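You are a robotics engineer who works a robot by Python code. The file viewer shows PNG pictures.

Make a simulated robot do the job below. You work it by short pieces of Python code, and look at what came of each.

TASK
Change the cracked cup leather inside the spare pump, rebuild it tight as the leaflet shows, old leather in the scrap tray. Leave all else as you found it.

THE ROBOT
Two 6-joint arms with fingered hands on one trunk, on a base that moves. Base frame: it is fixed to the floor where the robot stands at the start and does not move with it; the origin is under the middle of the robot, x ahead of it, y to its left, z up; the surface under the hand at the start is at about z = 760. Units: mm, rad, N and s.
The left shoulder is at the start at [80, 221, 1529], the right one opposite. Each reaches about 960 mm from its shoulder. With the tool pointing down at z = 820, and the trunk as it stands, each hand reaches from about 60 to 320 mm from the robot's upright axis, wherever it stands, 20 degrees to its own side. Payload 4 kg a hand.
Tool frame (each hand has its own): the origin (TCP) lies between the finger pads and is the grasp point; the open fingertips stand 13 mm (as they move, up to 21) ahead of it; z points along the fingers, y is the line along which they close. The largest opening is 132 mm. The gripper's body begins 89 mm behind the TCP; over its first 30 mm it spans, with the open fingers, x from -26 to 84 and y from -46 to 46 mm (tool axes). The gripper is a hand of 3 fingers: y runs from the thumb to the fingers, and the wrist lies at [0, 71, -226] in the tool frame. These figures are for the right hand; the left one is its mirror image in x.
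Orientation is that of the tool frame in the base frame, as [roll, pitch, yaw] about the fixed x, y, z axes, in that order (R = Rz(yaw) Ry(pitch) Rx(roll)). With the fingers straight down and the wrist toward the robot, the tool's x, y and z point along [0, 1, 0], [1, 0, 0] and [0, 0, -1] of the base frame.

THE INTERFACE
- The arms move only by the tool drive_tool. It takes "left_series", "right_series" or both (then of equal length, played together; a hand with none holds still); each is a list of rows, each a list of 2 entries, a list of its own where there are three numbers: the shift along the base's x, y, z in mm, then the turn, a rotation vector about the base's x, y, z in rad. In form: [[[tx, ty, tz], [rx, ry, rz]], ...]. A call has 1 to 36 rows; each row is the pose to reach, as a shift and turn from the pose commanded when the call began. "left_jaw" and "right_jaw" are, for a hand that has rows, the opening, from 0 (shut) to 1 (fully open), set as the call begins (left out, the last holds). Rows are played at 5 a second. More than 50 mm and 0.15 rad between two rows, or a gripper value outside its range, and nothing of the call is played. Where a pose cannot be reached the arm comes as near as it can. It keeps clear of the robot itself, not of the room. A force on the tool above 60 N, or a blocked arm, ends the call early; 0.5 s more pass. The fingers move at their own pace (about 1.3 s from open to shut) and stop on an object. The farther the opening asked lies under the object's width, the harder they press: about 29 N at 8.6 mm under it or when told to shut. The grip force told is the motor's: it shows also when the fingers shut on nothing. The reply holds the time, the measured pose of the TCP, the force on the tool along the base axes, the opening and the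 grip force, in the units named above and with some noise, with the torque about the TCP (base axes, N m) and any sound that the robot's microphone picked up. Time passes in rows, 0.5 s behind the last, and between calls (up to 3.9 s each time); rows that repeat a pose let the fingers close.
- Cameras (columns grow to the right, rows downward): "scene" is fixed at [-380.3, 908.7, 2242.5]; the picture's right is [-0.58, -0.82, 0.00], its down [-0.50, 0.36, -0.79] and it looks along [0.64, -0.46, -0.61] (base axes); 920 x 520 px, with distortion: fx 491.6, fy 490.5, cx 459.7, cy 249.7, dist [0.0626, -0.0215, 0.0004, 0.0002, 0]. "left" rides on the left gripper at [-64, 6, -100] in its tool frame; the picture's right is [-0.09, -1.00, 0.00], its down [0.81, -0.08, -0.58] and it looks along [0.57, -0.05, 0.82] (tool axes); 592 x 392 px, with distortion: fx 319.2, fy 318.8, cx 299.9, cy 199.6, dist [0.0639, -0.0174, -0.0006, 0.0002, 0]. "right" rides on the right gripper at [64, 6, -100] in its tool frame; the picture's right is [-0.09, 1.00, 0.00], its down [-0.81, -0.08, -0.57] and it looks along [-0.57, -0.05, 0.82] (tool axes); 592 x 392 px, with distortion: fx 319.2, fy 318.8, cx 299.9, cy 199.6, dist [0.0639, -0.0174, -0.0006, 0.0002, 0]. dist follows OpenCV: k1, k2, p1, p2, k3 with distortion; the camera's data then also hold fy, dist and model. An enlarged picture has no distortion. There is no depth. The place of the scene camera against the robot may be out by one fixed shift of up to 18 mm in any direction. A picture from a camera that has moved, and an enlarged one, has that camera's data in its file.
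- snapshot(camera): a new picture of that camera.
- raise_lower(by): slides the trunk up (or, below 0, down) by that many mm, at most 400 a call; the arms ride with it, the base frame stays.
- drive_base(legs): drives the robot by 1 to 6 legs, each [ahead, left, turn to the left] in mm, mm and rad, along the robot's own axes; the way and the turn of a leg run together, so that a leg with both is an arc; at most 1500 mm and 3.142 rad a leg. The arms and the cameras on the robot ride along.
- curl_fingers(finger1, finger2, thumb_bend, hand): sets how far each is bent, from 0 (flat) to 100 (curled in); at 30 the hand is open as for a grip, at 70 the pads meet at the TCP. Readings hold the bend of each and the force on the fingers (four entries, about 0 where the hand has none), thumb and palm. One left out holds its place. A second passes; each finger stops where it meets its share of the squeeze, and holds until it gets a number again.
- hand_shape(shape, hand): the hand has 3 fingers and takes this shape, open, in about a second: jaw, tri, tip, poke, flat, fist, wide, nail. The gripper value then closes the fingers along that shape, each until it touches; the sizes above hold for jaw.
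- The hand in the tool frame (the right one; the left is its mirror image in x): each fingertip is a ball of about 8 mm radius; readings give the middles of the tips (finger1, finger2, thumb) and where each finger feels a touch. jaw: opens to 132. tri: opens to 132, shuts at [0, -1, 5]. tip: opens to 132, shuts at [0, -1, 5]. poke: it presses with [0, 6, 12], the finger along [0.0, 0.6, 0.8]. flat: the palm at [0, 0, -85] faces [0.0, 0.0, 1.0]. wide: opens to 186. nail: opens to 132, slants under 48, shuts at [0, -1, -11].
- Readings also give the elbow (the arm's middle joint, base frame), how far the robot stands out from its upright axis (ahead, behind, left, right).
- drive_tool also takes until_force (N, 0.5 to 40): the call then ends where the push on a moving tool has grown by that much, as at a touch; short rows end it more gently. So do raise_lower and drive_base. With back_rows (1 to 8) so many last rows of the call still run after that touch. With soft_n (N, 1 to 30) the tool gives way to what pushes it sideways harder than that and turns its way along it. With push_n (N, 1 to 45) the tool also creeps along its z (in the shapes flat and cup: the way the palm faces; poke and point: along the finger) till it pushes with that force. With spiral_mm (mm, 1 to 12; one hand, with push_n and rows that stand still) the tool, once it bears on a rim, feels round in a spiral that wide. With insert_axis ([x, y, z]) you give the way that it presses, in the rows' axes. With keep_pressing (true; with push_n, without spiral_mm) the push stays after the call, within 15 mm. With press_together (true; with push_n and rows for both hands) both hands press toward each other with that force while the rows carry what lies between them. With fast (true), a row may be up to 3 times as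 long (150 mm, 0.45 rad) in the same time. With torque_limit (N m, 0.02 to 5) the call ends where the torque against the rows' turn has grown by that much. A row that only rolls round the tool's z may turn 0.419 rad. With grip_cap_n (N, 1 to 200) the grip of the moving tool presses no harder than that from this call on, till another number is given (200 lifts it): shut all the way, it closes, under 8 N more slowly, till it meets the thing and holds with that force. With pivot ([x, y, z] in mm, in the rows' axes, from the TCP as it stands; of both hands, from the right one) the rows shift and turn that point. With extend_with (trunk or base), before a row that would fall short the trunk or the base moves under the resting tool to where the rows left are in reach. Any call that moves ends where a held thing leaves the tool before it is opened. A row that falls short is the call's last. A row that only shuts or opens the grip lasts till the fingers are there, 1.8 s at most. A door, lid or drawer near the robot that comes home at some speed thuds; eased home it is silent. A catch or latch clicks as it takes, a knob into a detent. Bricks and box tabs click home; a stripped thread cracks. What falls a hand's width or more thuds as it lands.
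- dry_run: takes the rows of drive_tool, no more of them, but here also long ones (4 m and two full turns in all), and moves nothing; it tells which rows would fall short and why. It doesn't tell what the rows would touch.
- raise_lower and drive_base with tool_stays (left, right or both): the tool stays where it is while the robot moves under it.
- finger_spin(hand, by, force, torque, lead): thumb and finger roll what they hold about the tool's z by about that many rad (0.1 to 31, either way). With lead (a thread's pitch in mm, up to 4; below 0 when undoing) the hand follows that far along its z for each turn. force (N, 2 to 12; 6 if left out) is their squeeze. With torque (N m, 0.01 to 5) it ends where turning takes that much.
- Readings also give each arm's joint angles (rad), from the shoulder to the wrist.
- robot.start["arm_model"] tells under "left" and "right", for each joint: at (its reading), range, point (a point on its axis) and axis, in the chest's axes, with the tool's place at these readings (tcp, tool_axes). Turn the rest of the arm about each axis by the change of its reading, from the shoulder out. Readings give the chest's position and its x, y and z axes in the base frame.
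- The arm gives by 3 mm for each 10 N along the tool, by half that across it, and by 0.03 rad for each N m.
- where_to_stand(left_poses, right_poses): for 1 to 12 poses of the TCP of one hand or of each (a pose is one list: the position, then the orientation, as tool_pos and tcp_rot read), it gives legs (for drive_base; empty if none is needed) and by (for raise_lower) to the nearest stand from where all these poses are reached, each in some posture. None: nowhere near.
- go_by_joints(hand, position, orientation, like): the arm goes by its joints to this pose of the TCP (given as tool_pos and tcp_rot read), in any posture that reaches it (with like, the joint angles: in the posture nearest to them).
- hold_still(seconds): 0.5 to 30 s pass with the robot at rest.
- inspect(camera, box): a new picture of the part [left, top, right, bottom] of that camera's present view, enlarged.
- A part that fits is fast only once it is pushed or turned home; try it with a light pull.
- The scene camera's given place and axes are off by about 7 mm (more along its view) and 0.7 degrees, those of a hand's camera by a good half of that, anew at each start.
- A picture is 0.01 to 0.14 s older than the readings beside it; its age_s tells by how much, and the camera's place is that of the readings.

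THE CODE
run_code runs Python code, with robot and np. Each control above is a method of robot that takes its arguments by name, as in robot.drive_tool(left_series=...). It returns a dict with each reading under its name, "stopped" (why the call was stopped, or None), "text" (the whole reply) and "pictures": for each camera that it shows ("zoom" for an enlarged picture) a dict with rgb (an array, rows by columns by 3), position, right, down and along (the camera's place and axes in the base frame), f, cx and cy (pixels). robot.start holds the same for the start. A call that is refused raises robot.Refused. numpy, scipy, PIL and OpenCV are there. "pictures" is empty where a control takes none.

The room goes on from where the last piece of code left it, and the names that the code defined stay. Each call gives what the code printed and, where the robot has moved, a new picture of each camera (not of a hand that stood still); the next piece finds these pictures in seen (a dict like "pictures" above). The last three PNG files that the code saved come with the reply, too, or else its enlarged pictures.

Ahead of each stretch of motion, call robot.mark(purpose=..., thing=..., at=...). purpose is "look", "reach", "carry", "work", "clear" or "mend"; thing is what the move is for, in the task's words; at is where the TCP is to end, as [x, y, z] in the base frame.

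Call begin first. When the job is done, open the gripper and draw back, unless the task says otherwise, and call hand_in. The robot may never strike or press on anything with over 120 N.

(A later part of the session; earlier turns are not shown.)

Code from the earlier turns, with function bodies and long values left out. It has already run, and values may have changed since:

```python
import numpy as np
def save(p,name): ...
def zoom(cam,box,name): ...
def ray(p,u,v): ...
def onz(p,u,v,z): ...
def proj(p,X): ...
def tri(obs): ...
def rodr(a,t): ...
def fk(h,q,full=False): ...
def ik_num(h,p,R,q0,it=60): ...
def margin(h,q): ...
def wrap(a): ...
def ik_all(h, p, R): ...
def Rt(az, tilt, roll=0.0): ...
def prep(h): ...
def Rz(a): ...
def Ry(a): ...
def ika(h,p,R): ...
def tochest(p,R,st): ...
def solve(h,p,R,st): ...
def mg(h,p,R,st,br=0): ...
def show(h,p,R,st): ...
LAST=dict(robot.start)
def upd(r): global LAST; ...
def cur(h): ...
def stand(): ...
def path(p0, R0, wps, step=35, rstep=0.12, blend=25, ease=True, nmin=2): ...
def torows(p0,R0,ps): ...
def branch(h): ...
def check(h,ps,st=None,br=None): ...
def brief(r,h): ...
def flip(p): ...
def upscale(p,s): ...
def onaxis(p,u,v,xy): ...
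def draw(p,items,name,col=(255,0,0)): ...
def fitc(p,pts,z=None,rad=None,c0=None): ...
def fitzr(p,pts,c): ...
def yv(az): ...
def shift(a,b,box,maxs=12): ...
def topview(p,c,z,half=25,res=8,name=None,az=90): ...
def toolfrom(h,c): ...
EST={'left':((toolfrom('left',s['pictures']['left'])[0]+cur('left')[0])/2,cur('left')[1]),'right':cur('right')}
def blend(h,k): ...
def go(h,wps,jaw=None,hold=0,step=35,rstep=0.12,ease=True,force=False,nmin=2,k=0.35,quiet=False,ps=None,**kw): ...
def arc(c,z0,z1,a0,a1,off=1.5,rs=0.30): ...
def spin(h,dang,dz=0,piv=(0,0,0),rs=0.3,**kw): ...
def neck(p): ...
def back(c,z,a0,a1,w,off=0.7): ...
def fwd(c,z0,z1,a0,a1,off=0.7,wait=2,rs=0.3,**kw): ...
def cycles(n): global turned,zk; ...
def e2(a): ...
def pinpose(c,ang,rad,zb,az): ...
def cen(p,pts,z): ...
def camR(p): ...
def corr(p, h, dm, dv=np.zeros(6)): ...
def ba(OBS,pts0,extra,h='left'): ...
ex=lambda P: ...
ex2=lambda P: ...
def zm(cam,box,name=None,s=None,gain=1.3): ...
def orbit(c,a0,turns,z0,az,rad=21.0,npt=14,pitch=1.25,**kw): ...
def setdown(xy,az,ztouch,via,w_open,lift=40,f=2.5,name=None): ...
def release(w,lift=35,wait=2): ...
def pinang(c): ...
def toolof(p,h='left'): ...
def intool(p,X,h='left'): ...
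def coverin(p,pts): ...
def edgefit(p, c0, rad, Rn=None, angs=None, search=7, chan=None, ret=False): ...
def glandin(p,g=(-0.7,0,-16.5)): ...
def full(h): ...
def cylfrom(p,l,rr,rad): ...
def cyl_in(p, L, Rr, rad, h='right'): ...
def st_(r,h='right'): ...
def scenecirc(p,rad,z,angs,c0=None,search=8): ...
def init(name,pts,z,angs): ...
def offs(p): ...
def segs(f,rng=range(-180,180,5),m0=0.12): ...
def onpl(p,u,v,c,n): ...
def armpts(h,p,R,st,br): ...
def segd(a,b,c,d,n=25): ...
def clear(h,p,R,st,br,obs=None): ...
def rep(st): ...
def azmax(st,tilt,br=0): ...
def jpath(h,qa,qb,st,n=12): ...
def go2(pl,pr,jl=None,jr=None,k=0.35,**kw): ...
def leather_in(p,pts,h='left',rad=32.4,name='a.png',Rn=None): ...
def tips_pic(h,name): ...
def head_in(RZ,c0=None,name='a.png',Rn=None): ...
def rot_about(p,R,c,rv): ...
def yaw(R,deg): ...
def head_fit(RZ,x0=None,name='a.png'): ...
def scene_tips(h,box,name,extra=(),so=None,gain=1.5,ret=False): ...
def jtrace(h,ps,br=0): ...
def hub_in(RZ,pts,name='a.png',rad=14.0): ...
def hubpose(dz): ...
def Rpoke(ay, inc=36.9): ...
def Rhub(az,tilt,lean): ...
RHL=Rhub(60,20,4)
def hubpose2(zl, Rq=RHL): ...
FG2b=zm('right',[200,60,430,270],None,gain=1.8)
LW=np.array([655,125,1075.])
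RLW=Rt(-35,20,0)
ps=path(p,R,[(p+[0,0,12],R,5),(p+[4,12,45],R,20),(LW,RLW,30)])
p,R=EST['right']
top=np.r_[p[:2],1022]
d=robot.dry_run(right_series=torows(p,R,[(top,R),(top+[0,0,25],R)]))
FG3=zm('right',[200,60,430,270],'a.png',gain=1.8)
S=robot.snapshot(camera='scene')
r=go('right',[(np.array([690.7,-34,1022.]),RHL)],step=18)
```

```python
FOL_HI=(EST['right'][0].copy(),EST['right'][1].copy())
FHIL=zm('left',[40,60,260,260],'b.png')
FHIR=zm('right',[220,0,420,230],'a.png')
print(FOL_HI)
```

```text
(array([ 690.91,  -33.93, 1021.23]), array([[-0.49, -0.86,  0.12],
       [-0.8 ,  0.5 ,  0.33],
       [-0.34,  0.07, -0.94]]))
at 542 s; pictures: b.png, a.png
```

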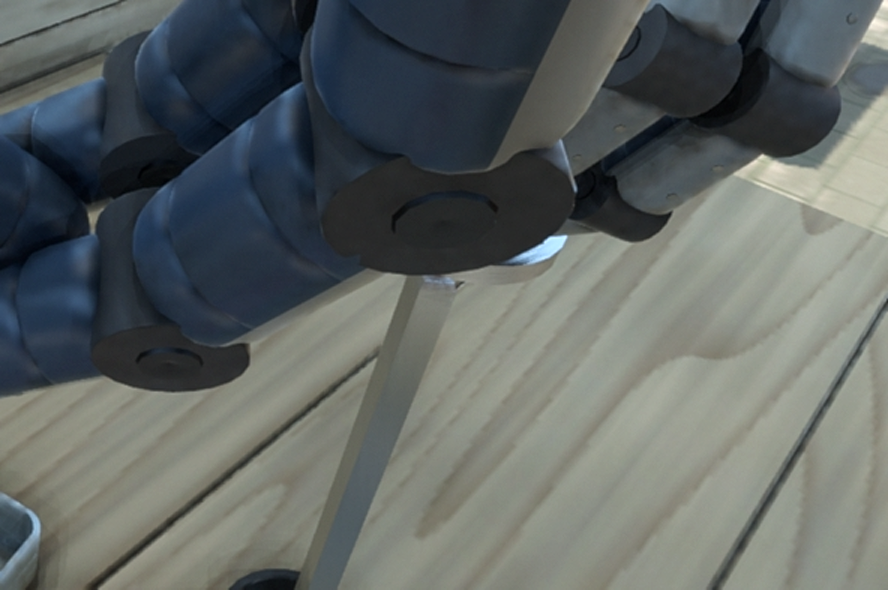

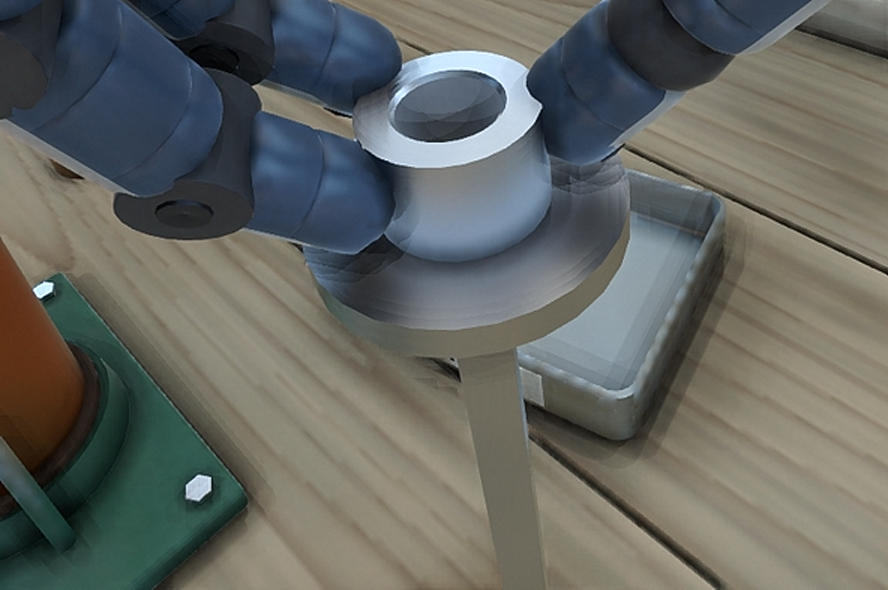

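```python
st=stand(); print(st)
PXc=np.array([689.5,-33.0])
for az in range(-70,11,10):
    out=[]
    for tilt in (24,):
        R=Rt(az,tilt,0)
        for z in (785,900,1020):
            p=np.r_[PXc,z]
            out.append((round(float(mg('left',p,R,st,0)),2),round(float(clear('left',p,R,st,0)))))
    print(az,out)
print('tray')
for az in range(-40,31,10):
    out=[]
    for tilt in (14,24,34):
        R=Rt(az,tilt,0)
        for z in (785,):
            p=np.array([795,112,z])
            try: out.append((tilt,round(float(mg('left',p,R,st,0)),2),round(float(clear('left',p,R,st,0)))))
            except Exception as e: out.append((tilt,None))
    print(az,out)
for pk in ([700,-200,1000],[700,-220,960],[690,-190,1035]):
    print(pk,[ (az,round(float(mg('right',np.array(pk,float),Rhub(az,20,4),st,0)),2)) for az in (50,60,70,80,90)])
print(LAST['left_fingertips'], LAST['left_grip_width'])
```

```text
(171.9, -110.4, np.float64(0.0018999977136716188), 1505.2)
-70 [(0.73, 97), (0.64, 135), (0.56, 193)]
-60 [(0.82, 115), (0.87, 142), (0.55, 192)]
-50 [(0.82, 133), (0.87, 150), (0.55, 192)]
-40 [(0.81, 150), (0.88, 158), (0.56, 193)]
-30 [(0.78, 165), (0.77, 165), (0.5, 196)]
-20 [(0.73, 169), (0.63, 169), (0.37, 199)]
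-10 [(0.68, 175), (0.49, 175), (0.24, 204)]
0 [(0.6, 181), (0.35, 181), (0.11, 209)]
10 [(0.5, 188), (0.23, 188), (-0.01, 215)]
tray
-40 [(14, 0.43, 69), (24, 0.5, 39), (34, 0.51, 10)]
-30 [(14, 0.39, 79), (24, 0.5, 49), (34, 0.53, 22)]
-20 [(14, 0.34, 90), (24, 0.47, 63), (34, 0.51, 41)]
-10 [(14, 0.27, 102), (24, 0.42, 77), (34, 0.48, 62)]
0 [(14, 0.16, 117), (24, 0.34, 92), (34, 0.41, 81)]
10 [(14, -0.03, 137), (24, 0.22, 109), (34, 0.3, 99)]
20 [(14, -1.0, -1), (24, 0.04, 130), (34, 0.13, 118)]
30 [(14, -1.0, -1), (24, -1.0, -1), (34, -1.0, -1)]
[700, -200, 1000] [(50, 0.65), (60, 0.65), (70, 0.56), (80, 0.35), (90, 0.14)]
[700, -220, 960] [(50, 0.73), (60, 0.73), (70, 0.52), (80, 0.29), (90, 0.07)]
[690, -190, 1035] [(50, 0.55), (60, 0.55), (70, 0.57), (80, 0.38), (90, 0.19)]
[[-11.6, 0.2, 2.6], [12.1, 0.6, 2.9], [0.1, 2.0, 0.3]] 0.0
at 542 s; pictures: none, as the robot has not moved
```

```python
RL=Rt(-40,24,0); dL=np.array([np.cos(np.radians(-40)),np.sin(np.radians(-40)),0])
PARK=np.array([700,-215,1010.])
pr=path(*EST['right'],[(np.array([691,-36,1040.]),RHL),(np.array([694,-90,1042.]),RHL),(PARK,RHL)],step=30)
pl=path(*EST['left'],[(np.array([640,30,1010.]),RL),(np.r_[PXc,0]-50*dL+[0,0,900],RL),(np.r_[PXc,0]-4*dL+[0,0,826],RL)],step=32)
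pl=[EST['left']]*3+list(pl)
print(len(pl),len(pr))
print([round(float(clear('left',p,R,st,0))) for p,R in pl])
d=robot.dry_run(left_series=torows(*EST['left'],pl),right_series=torows(*EST['right'],list(pr)+[pr[-1]]*(len(pl)-len(pr))))
print(d['text'])
for p,R in pl: print(np.round(p))
```

```text
14 8
[172, 172, 172, 162, 144, 132, 127, 115, 107, 109, 118, 132, 145, 152]
every row is in reach
left fingertips at the last pose, as now bent (base frame): [[679.0, -25.0, 818.0], [696.0, -39.0, 827.0], [686.0, -32.0, 825.0]]
right fingertips at the last pose, as now bent (base frame): [[680.0, -214.0, 1004.0], [692.0, -196.0, 1012.0], [716.0, -223.0, 1007.0]]
[ 655.  126. 1075.]
[ 655.  126. 1075.]
[ 655.  126. 1075.]
[ 653.  113. 1066.]
[ 649.   87. 1049.]
[ 645.   60. 1031.]
[ 641.   34. 1013.]
[643.  23. 985.]
[646.  14. 954.]
[649.   6. 923.]
[654.  -3. 894.]
[667. -14. 867.]
[680. -25. 840.]
[686. -30. 826.]
at 542 s; pictures: scene
```

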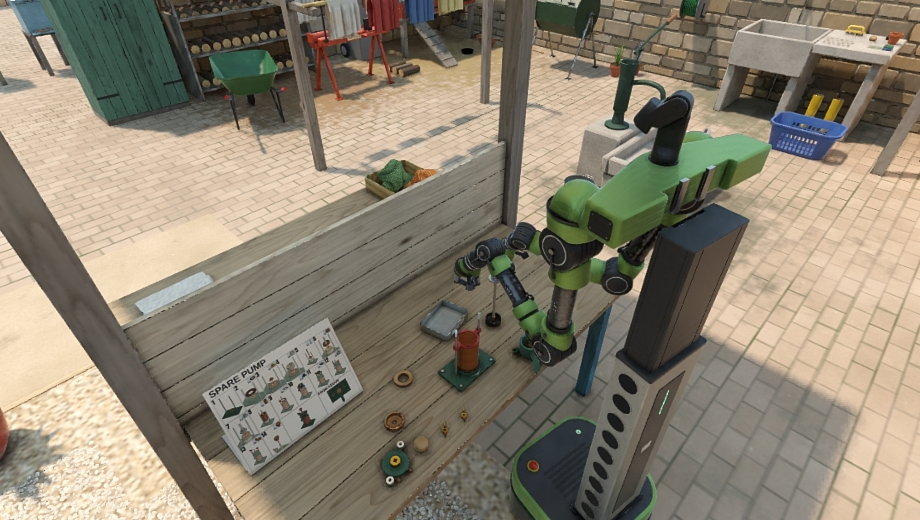

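```python
RL=Rt(-33,24,0); dL=np.array([np.cos(np.radians(-33)),np.sin(np.radians(-33)),0])
robot.mark(purpose='reach', thing='old cup leather', at=list(np.r_[PXc,0]-4*dL+[0,0,826]))
r=upd(robot.hand_shape(shape='jaw',hand='left'))
pr=path(*EST['right'],[(np.array([691,-36,1040.]),RHL),(np.array([694,-90,1042.]),RHL),(PARK,RHL)],step=30)
pl=path(*EST['left'],[(np.array([645,20,1020.]),RL),(np.r_[PXc,0]-48*dL+[0,0,910],RL),(np.r_[PXc,0]-4*dL+[0,0,826],RL)],step=32)
pl=[EST['left']]*4+list(pl)
print([round(float(clear('left',p,R,st,0))) for p,R in pl])
r=go2(pl,pr,jl=88/132)
a=zm('left',[150,0,450,260],'a.png')
b=zm('right',[0,0,592,392],'b.png')
```

```text
[172, 172, 172, 172, 164, 151, 143, 142, 136, 124, 119, 121, 131, 142, 154, 159]
left err [ 0.85 -0.28 -1.5 ]
t 546.9 stop None | pos [687.  -31.1 824.5] x [ 0.77 -0.5   0.41] z [ 0.34 -0.22 -0.91] F [-0.1, 0.1, 0.1] T [0.0, 0.0, -0.04] w 89.5 gf 0.2 ff [0.0, 0.1, 0.0, 0.1, 0.0, 0.1]
   > left joints allow a turn about the tool's z of: [0.873, -4.887]
   > right joints allow a turn about the tool's z of: [1.047, -0.524]
right err [-0.4 -1.2 -0.4]
t 546.9 stop None | pos [ 699.6 -216.2 1009.6] x [-0.49 -0.8  -0.33] z [ 0.11  0.32 -0.94] F [0.0, -0.2, -2.2] T [0.0, 0.03, 0.0] w 22.2 gf 13.8 ff [8.2, 4.0, 0.0, 0.0, 11.3, 0.0]
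   > left joints allow a turn about the tool's z of: [0.873, -4.887]
   > right joints allow a turn about the tool's z of: [1.047, -0.524]
at 547 s; pictures: scene, right, left, a.png, b.png
```

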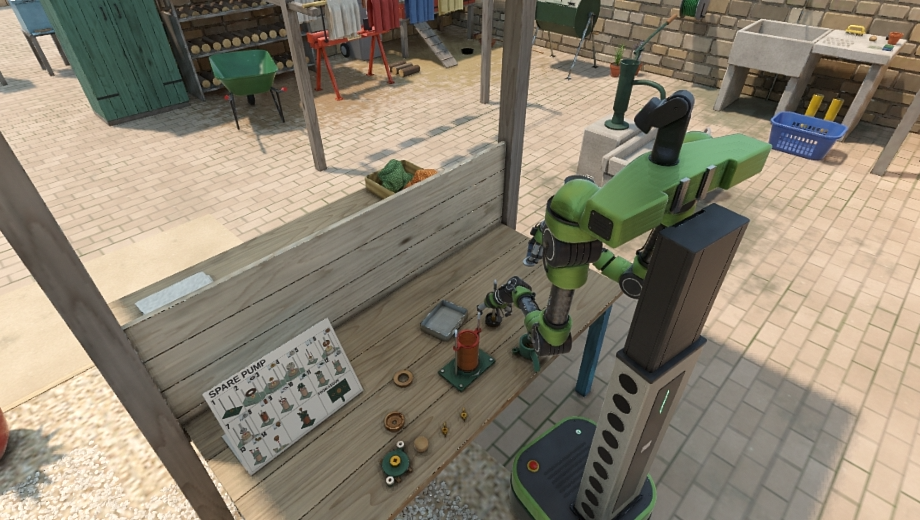

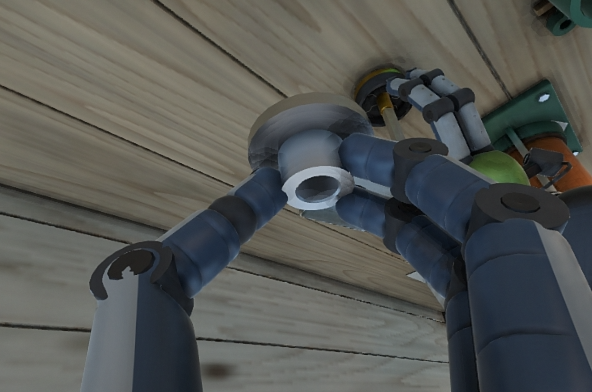

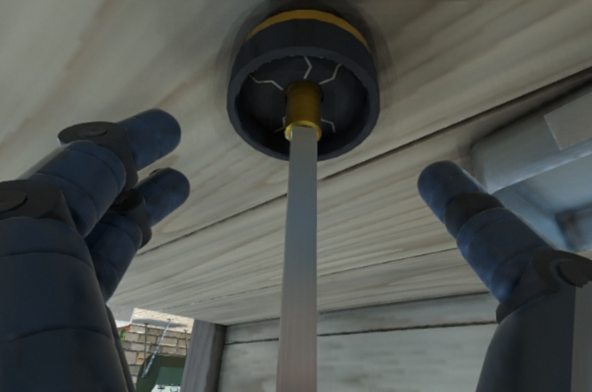

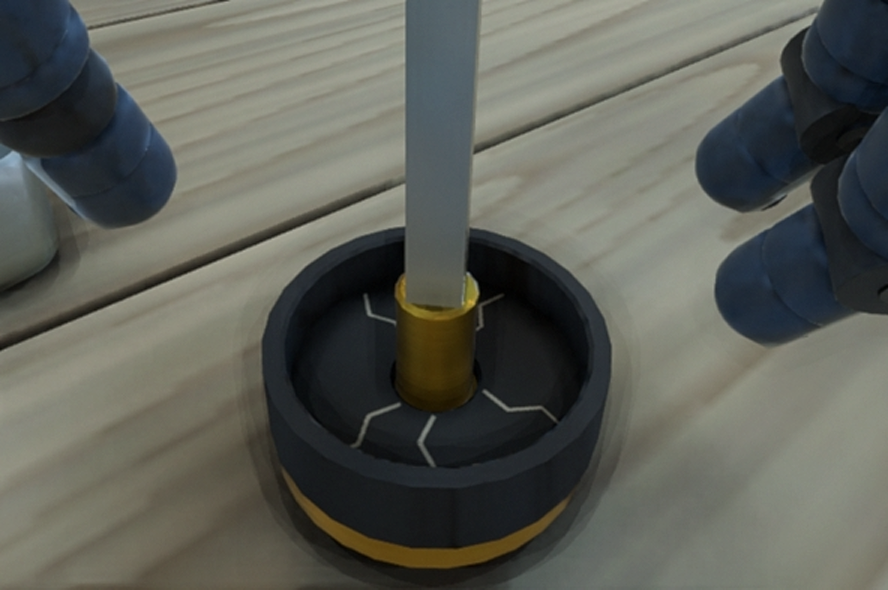

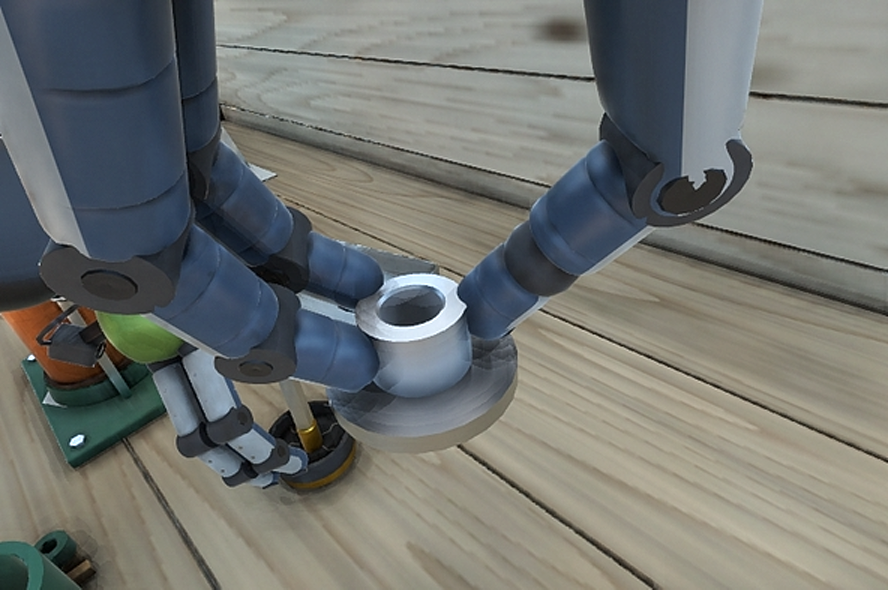

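```python
OLDPRE=a
pts=[(263,352),(300,448),(370,481),(450,487),(560,455),(610,360),(575,280),(480,232),(390,230),(300,270)]
res=leather_in(a,pts,'left')
print(res)
print(fitc(a,pts,z=788.5))
print(LAST['left_fingertips'])
```

```text
(array([687.68, -34.83, 787.11]), 0.18, array([-11.49,   1.83,  35.4 ]))
(array([686.03, -33.58,  31.85]), np.float64(0.74))
[[-11.6, 52.3, 6.0], [12.1, 52.9, 4.6], [-0.4, -52.9, 6.0]]
at 547 s; pictures: a.png
```

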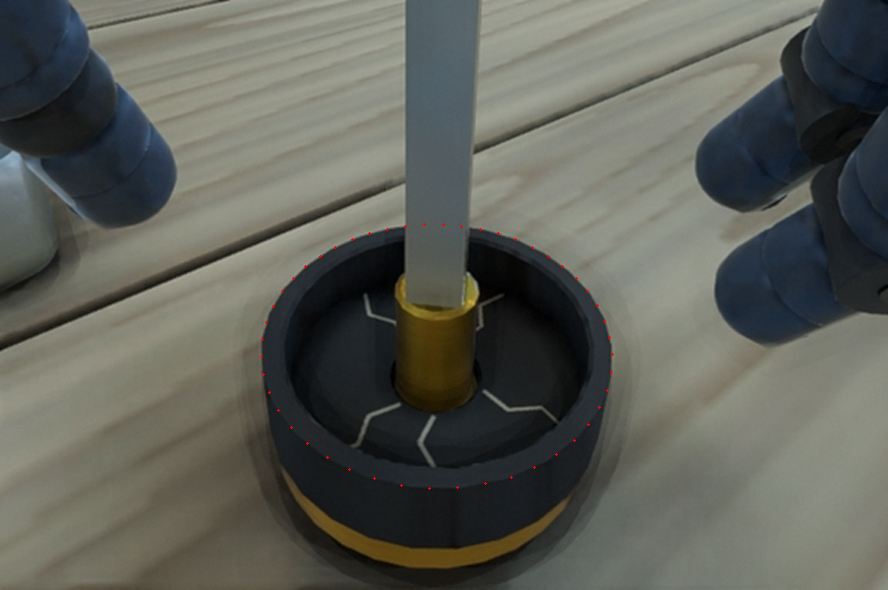

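```python
p0,R0=EST['left']
up_t=R0.T@np.array([0,0,1.])
want=np.array([0,0,7.])+7.0*up_t
dl=R0@(res[2]-want)
OLD_AT=p0+dl
print(dl,OLD_AT)
robot.mark(purpose='reach', thing='old cup leather', at=list(OLD_AT))
r=go('left',[(OLD_AT,RL)],step=14,jaw=84/132)
a=zm('left',[130,60,470,320],'a.png')
print(r['left_fingertips'])
```

```text
[ -0.09  -2.05 -37.62] [686.35 -32.97 787.86]
rows 4 margin 0.82 err [ 0.65 -0.73  0.04] [ 5. -1.  2.]
t 548.3 stop None | pos [687.  -33.7 787.9] x [ 0.77 -0.5   0.41] z [ 0.34 -0.22 -0.91] F [-0.2, 0.4, -0.1] T [-0.01, 0.03, -0.01] w 85.1 gf 0.0 ff [0.1, 0.1, 0.0, 0.0, 0.0, 0.1]
   > left joints allow a turn about the tool's z of: [0.873, -4.887]
[[-12.2, 50.1, 5.9], [11.9, 50.3, 5.2], [0.4, -50.7, 4.5]]
at 548 s; pictures: scene, left, a.png
```

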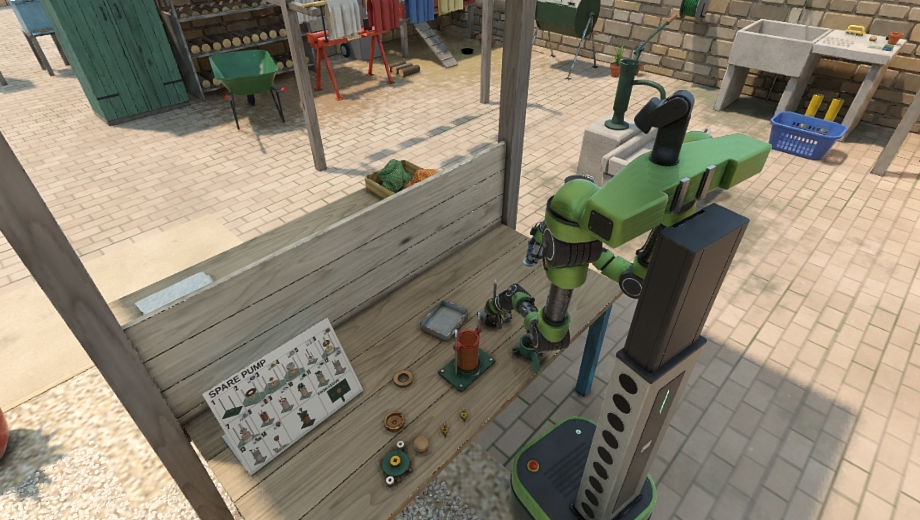

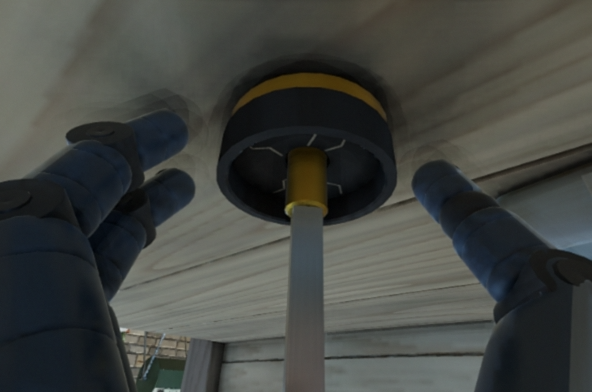

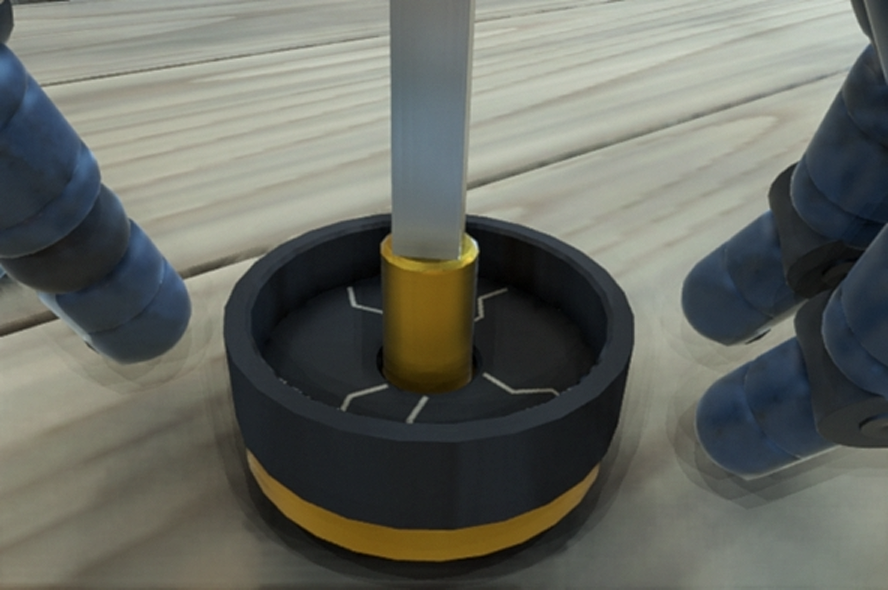

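```python
OLDOPEN=a
pts=[(224,330),(262,400),(340,432),(430,441),(530,425),(600,392),(634,330),(590,258),(500,219),(370,216),(280,248)]
res=leather_in(a,pts,'left',name='b.png'); print(res, want)
p0,R0=EST['left']
dl=R0@(res[2]-want); print(dl)
```

```text
(array([689.04, -34.08, 787.15]), 0.23, array([ 2.5 , -0.37,  0.43])) [ 2.84 -0.01  0.6 ]
[-0.12  0.51  0.02]
at 548 s; pictures: b.png
```

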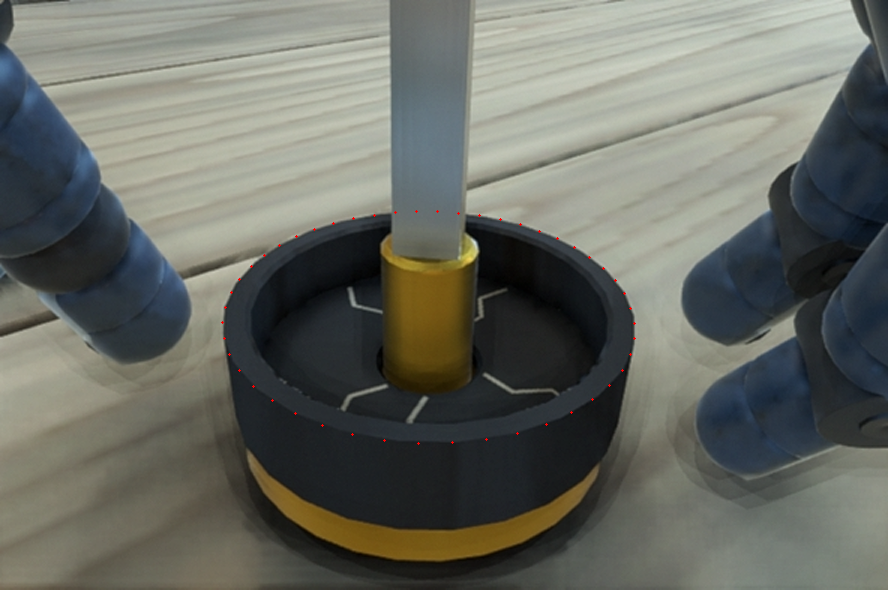

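```python
OLD_AT=p0+dl
robot.mark(purpose='reach', thing='old cup leather', at=list(OLD_AT))
r=go('left',[(OLD_AT,RL)],jaw=50/132,hold=4,grip_cap_n=6)
st_(r,'left')
OG0=zm('left',[130,60,470,320],'a.png')
```

```text
rows 6 margin 0.82 err [ 0.55 -0.48 -1.49] [-2.  6.  1.]
t 549.5 stop None | pos [687.  -33.2 786.4] x [ 0.77 -0.5   0.4 ] z [ 0.34 -0.22 -0.92] F [1.1, 0.0, -0.1] T [0.0, -0.03, -0.02] w 58.0 gf 6.1 ff [2.0, 2.7, 0.0, 0.1, 5.6, 0.0]
   > left joints allow a turn about the tool's z of: [0.873, -4.887]
   tips [[-12.4, 36.1, 5.3], [11.9, 35.4, 5.5], [-0.7, -38.9, 4.2]] mean [0.48, 0.45, -0.11]
at 550 s; pictures: scene, left, a.png
```

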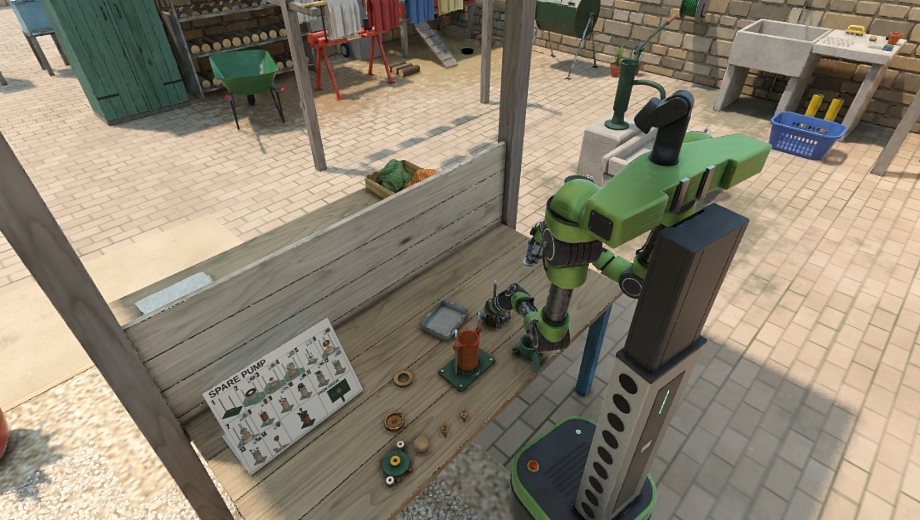

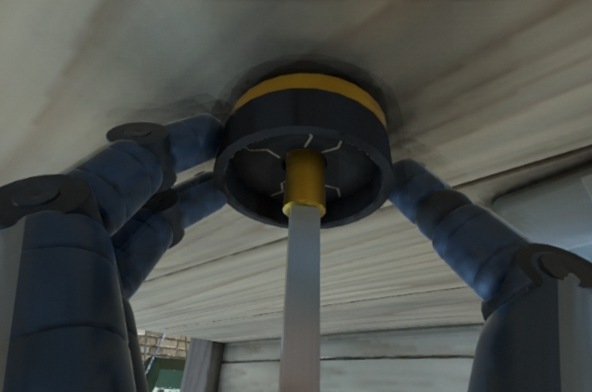

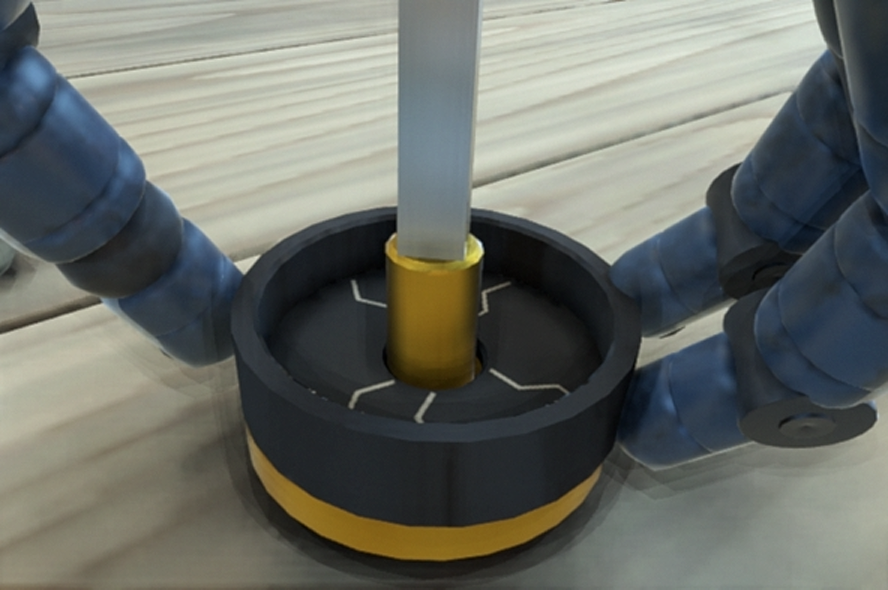

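```python
OLD_G=EST['left'][0].copy()
robot.mark(purpose='carry', thing='old cup leather', at=list(OLD_G+[0,0,8]))
r=go('left',[(OLD_G+[0,0,8],RL)],step=3)
OG1=zm('left',[130,60,470,320],'a.png')
```

```text
rows 4 margin 0.82 err [ 0.55 -0.71  1.03] [-2.  6.  1.]
t 550.7 stop None | pos [687.2 -33.6 796.4] x [ 0.77 -0.5   0.4 ] z [ 0.34 -0.22 -0.92] F [0.8, -0.3, -0.1] T [-0.01, -0.02, 0.03] w 57.9 gf 6.0 ff [2.2, 2.9, 0.0, 0.0, 5.4, 0.0]
   > left joints allow a turn about the tool's z of: [0.873, -4.887]
at 551 s; pictures: scene, left, a.png
```

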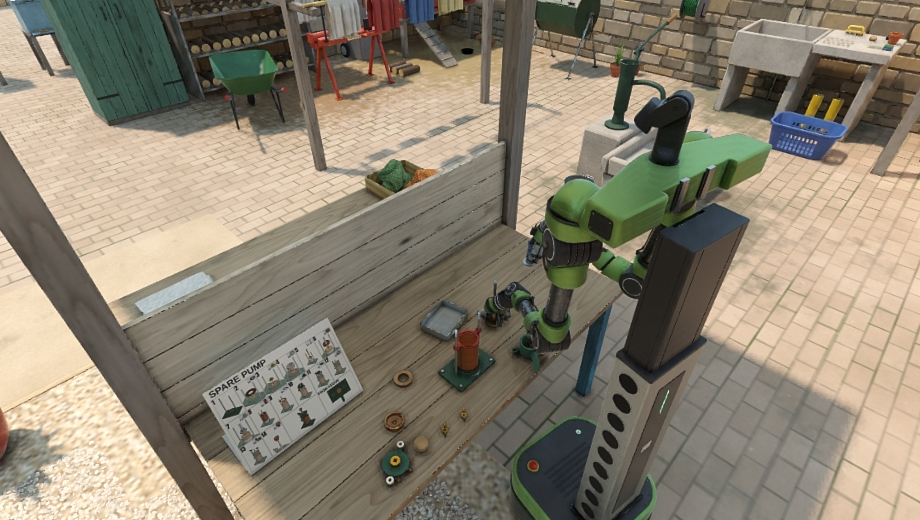

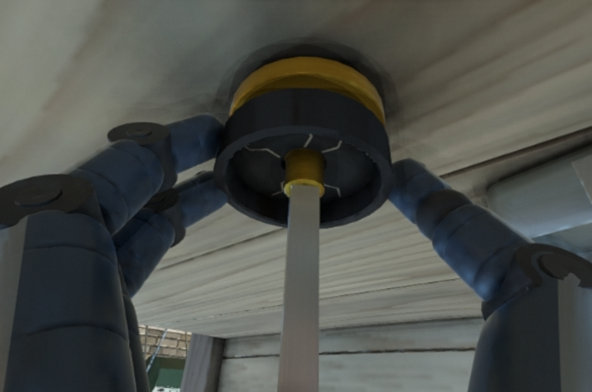

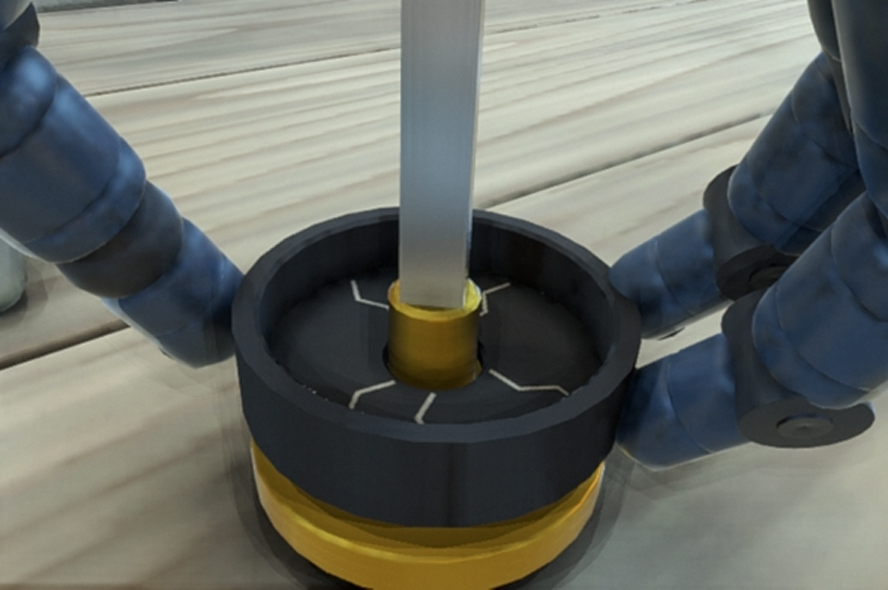

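```python
pts=[(232,325),(268,398),(345,432),(435,442),(535,425),(605,388),(640,325),(595,253),(505,214),(378,210),(288,243)]
OLD_IN=leather_in(OG1,pts,'left',name='b.png'); print(OLD_IN)
p0,R0=EST['left']
top=np.r_[OLD_G[:2]-0.6*R0[:2,1],1024.]
robot.mark(purpose='carry', thing='old cup leather', at=list(top))
r=go('left',[(top,RL)],step=22)
OLD_HI=EST['left'][0].copy()
OG2=zm('left',[130,0,470,260],'a.png')
b=zm('right',[230,30,480,250],'b.png')
```

```text
(array([686.39, -33.92, 796.77]), 0.96, array([ 2.65,  0.96, -0.61]))
rows 12 margin 0.53 err [-0.27  1.28  0.  ] [ 1. -7.  1.]
t 553.5 stop None | pos [ 686.7  -31.1 1024. ] x [ 0.76 -0.5   0.41] z [ 0.35 -0.22 -0.91] F [-0.4, -0.3, 0.1] T [0.02, -0.01, -0.02] w 57.9 gf 6.4 ff [2.1, 3.1, 0.0, 0.1, 5.0, 0.1]
   > left joints allow a turn about the tool's z of: [1.047, -0.698]
at 553 s; pictures: scene, left, a.png, b.png
```

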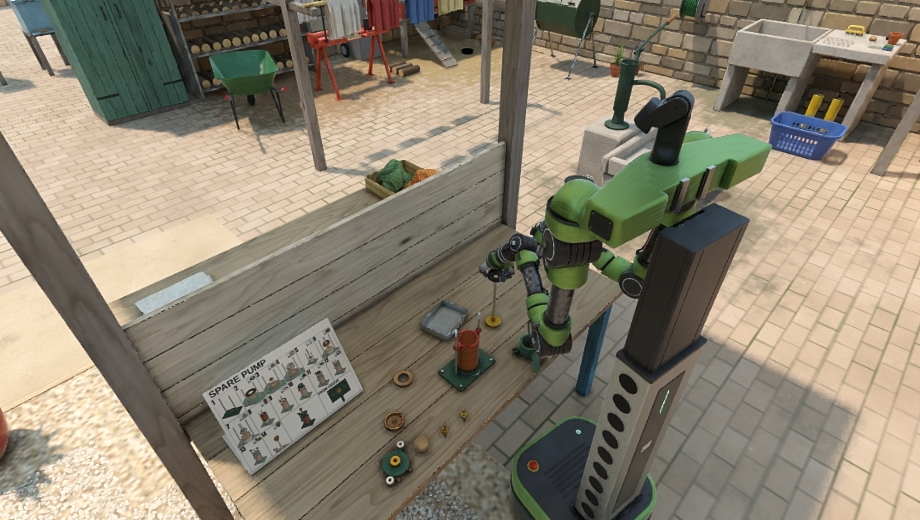

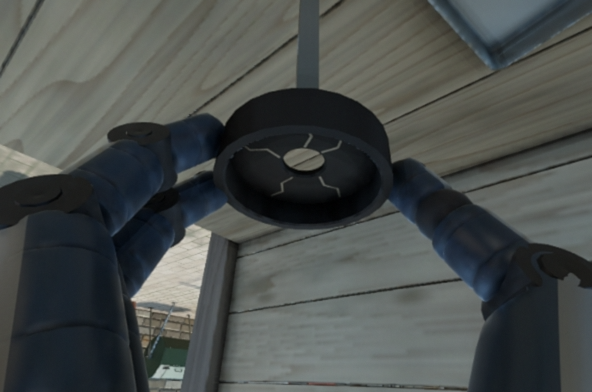

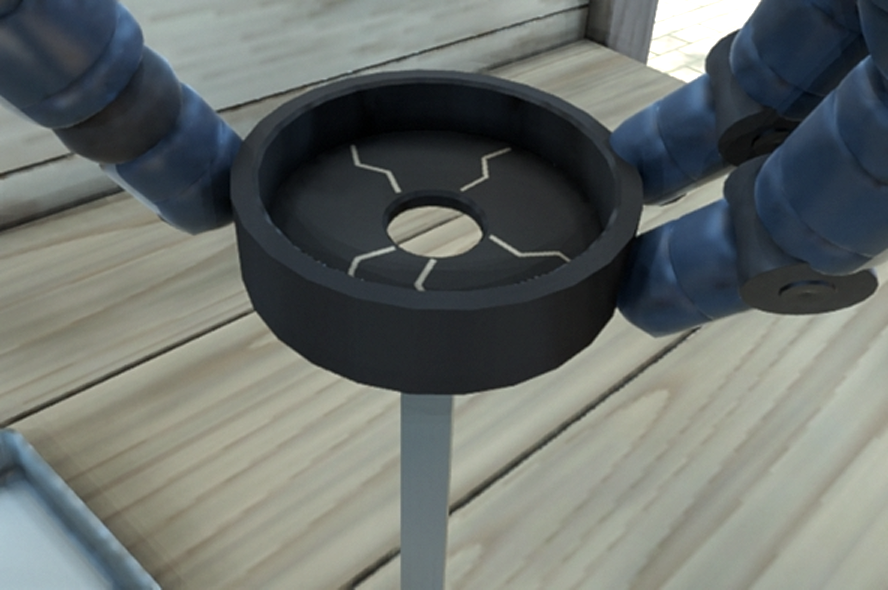

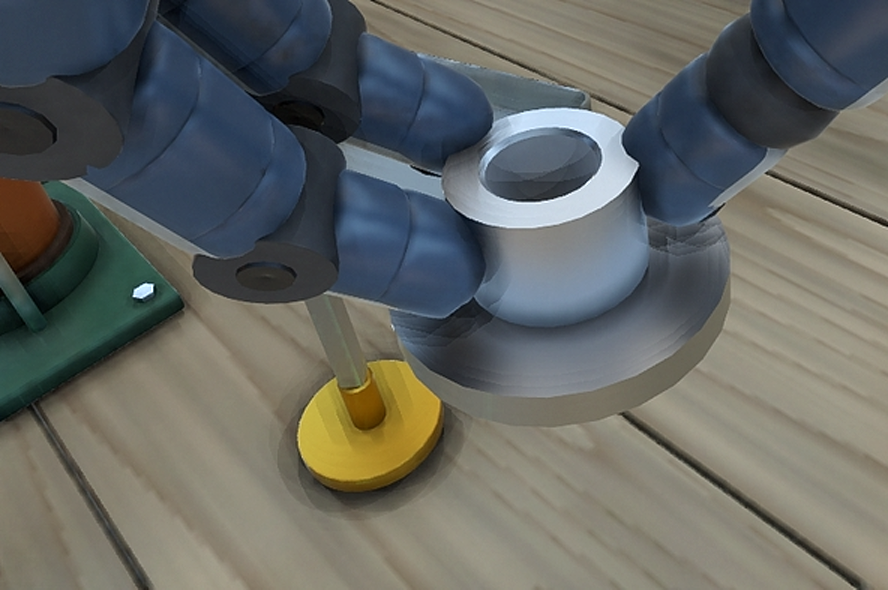

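```python
RTR=Rt(-6,20,0); TRAY=np.array([797,112,802.])
wps=[(np.array([700,-20,1034.]),RL),(np.array([775,55,990.]),Rt(-20,22,0)),(np.array([797,112,860.]),RTR),(TRAY,RTR)]
pl=path(*EST['left'],wps,step=32)
print([round(float(clear('left',p,R,st,0))) for p,R in pl]); print(np.round(check('left',pl),2))
ap=armpts('left',TRAY-[0,0,20],RTR,st,0); print(np.round(ap)[::max(1,len(ap)//12)])
print(robot.dry_run(left_series=torows(*EST['left'],pl))['text'])
```

```text
[197, 192, 188, 188, 191, 176, 159, 142, 127, 113, 101, 96]
[0.53 0.55 0.57 0.58 0.6  0.64 0.68 0.72 0.76 0.68 0.54 0.45]
[[ 247.  108. 1506.]
 [ 421.   87. 1172.]
 [ 713.   50.  994.]]
every row is in reach
left fingertips at the last pose, as now bent (base frame): [[783.0, 78.0, 793.0], [806.0, 75.0, 801.0], [802.0, 151.0, 798.0]]
at 553 s; pictures: scene
```

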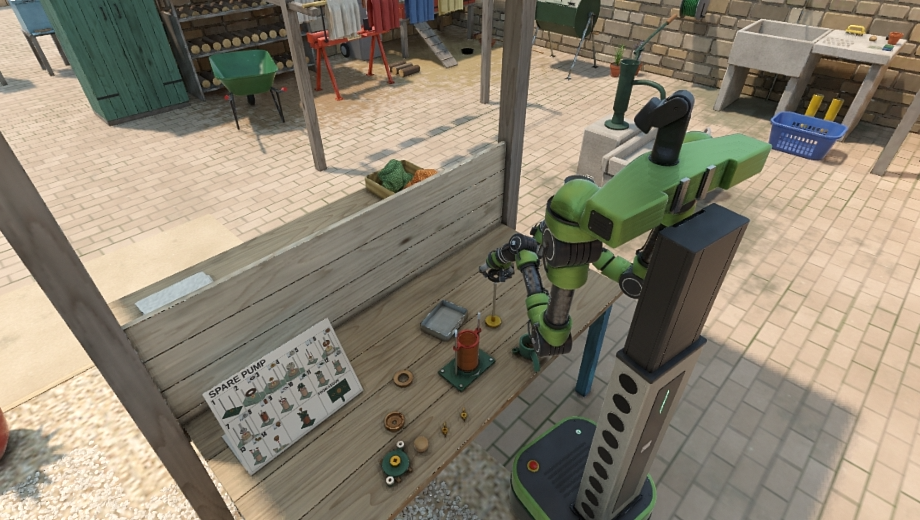

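```python
TRAY=np.array([798,118,806.])
wps=[(np.array([700,-20,1034.]),RL),(np.array([775,60,1008.]),Rt(-20,22,0)),(np.array([798,118,870.]),RTR),(TRAY,RTR)]
robot.mark(purpose='carry', thing='old cup leather', at=[798,118,783])
r=go('left',wps,step=32)
a=zm('left',[0,0,592,392],'a.png')
b=zm('scene',[400,240,560,380],'b.png')
```

```text
rows 12 margin 0.47 err [-0.6  0.8 -0.8] [ 1.  1. -3.]
t 556.3 stop None | pos [797.4 118.8 805.2] x [ 0.94 -0.1   0.34] z [ 0.34 -0.04 -0.94] F [0.6, 0.2, -0.3] T [0.01, -0.01, -0.03] w 57.9 gf 6.0 ff [1.9, 3.1, 0.0, 0.1, 4.9, 0.0]
   > left joints allow a turn about the tool's z of: [1.047, -4.538]
at 556 s; pictures: scene, left, a.png, b.png
```

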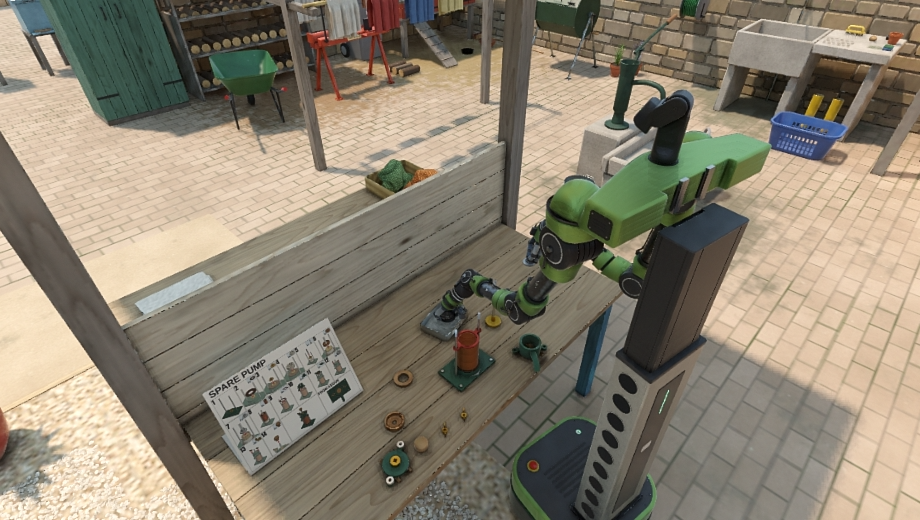

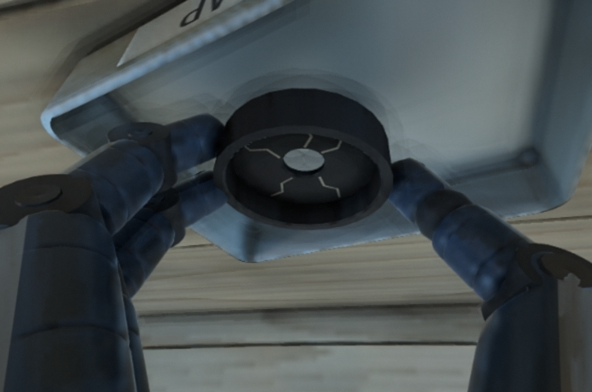

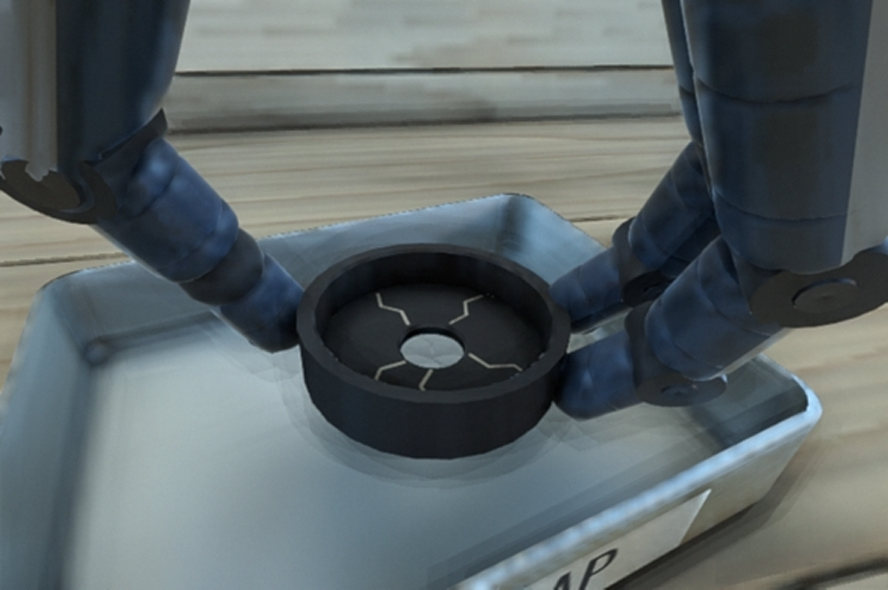

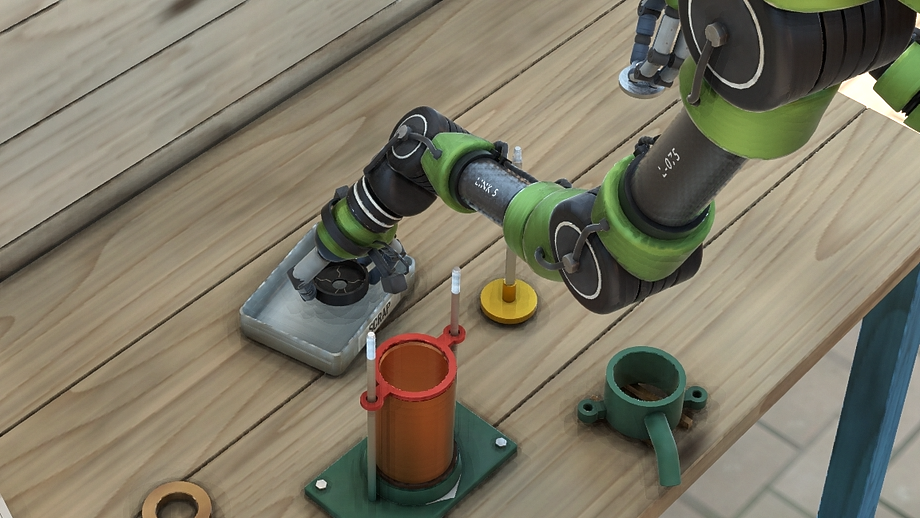

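```python
for uv in [(818,405),(512,194),(45,282),(470,585)]: print(np.round(onz(a,*uv,790)))
T1=np.array([808,123,790.])
print(clear('left',T1-[0,0,10],RTR,st,0), mg('left',T1-[0,0,10],RTR,st,0))
r=go('left',[(T1,RTR),(T1-[0,0,12],RTR)],step=5,until_force=2.0)
a=zm('left',[60,0,532,330],'a.png')
```

```text
[780.  27. 790.]
[898.  82. 790.]
[829. 233. 790.]
[742. 112. 790.]
92.91984557123585 0.21328018727250458
rows 8 margin 0.21 err [-1.1 -0.2  5.3] [-1.  2. -5.]
t 558.5 stop stopped in row 8 (left hand): the force on the tool changed by as much as was asked; the commanded pose now lies on the row's line, as far along as the tool got | pos [806.9 122.8 783.3] x [ 0.94 -0.1   0.34] z [ 0.34 -0.04 -0.94] F [-1.4, -0.5, 1.6] T [-0.04, 0.06, -0.02] w 57.9 gf 6.3 ff [3.5, 3.1, 0.1, 0.0, 5.0, 0.1]
   > left joints allow a turn about the tool's z of: [1.222, -0.873]
   > stopped in row 8 (left hand): the force on the tool changed by as much as was asked; the commanded pose now lies on the row's line, as far along as the tool got
at 558 s; pictures: scene, left, a.png
```

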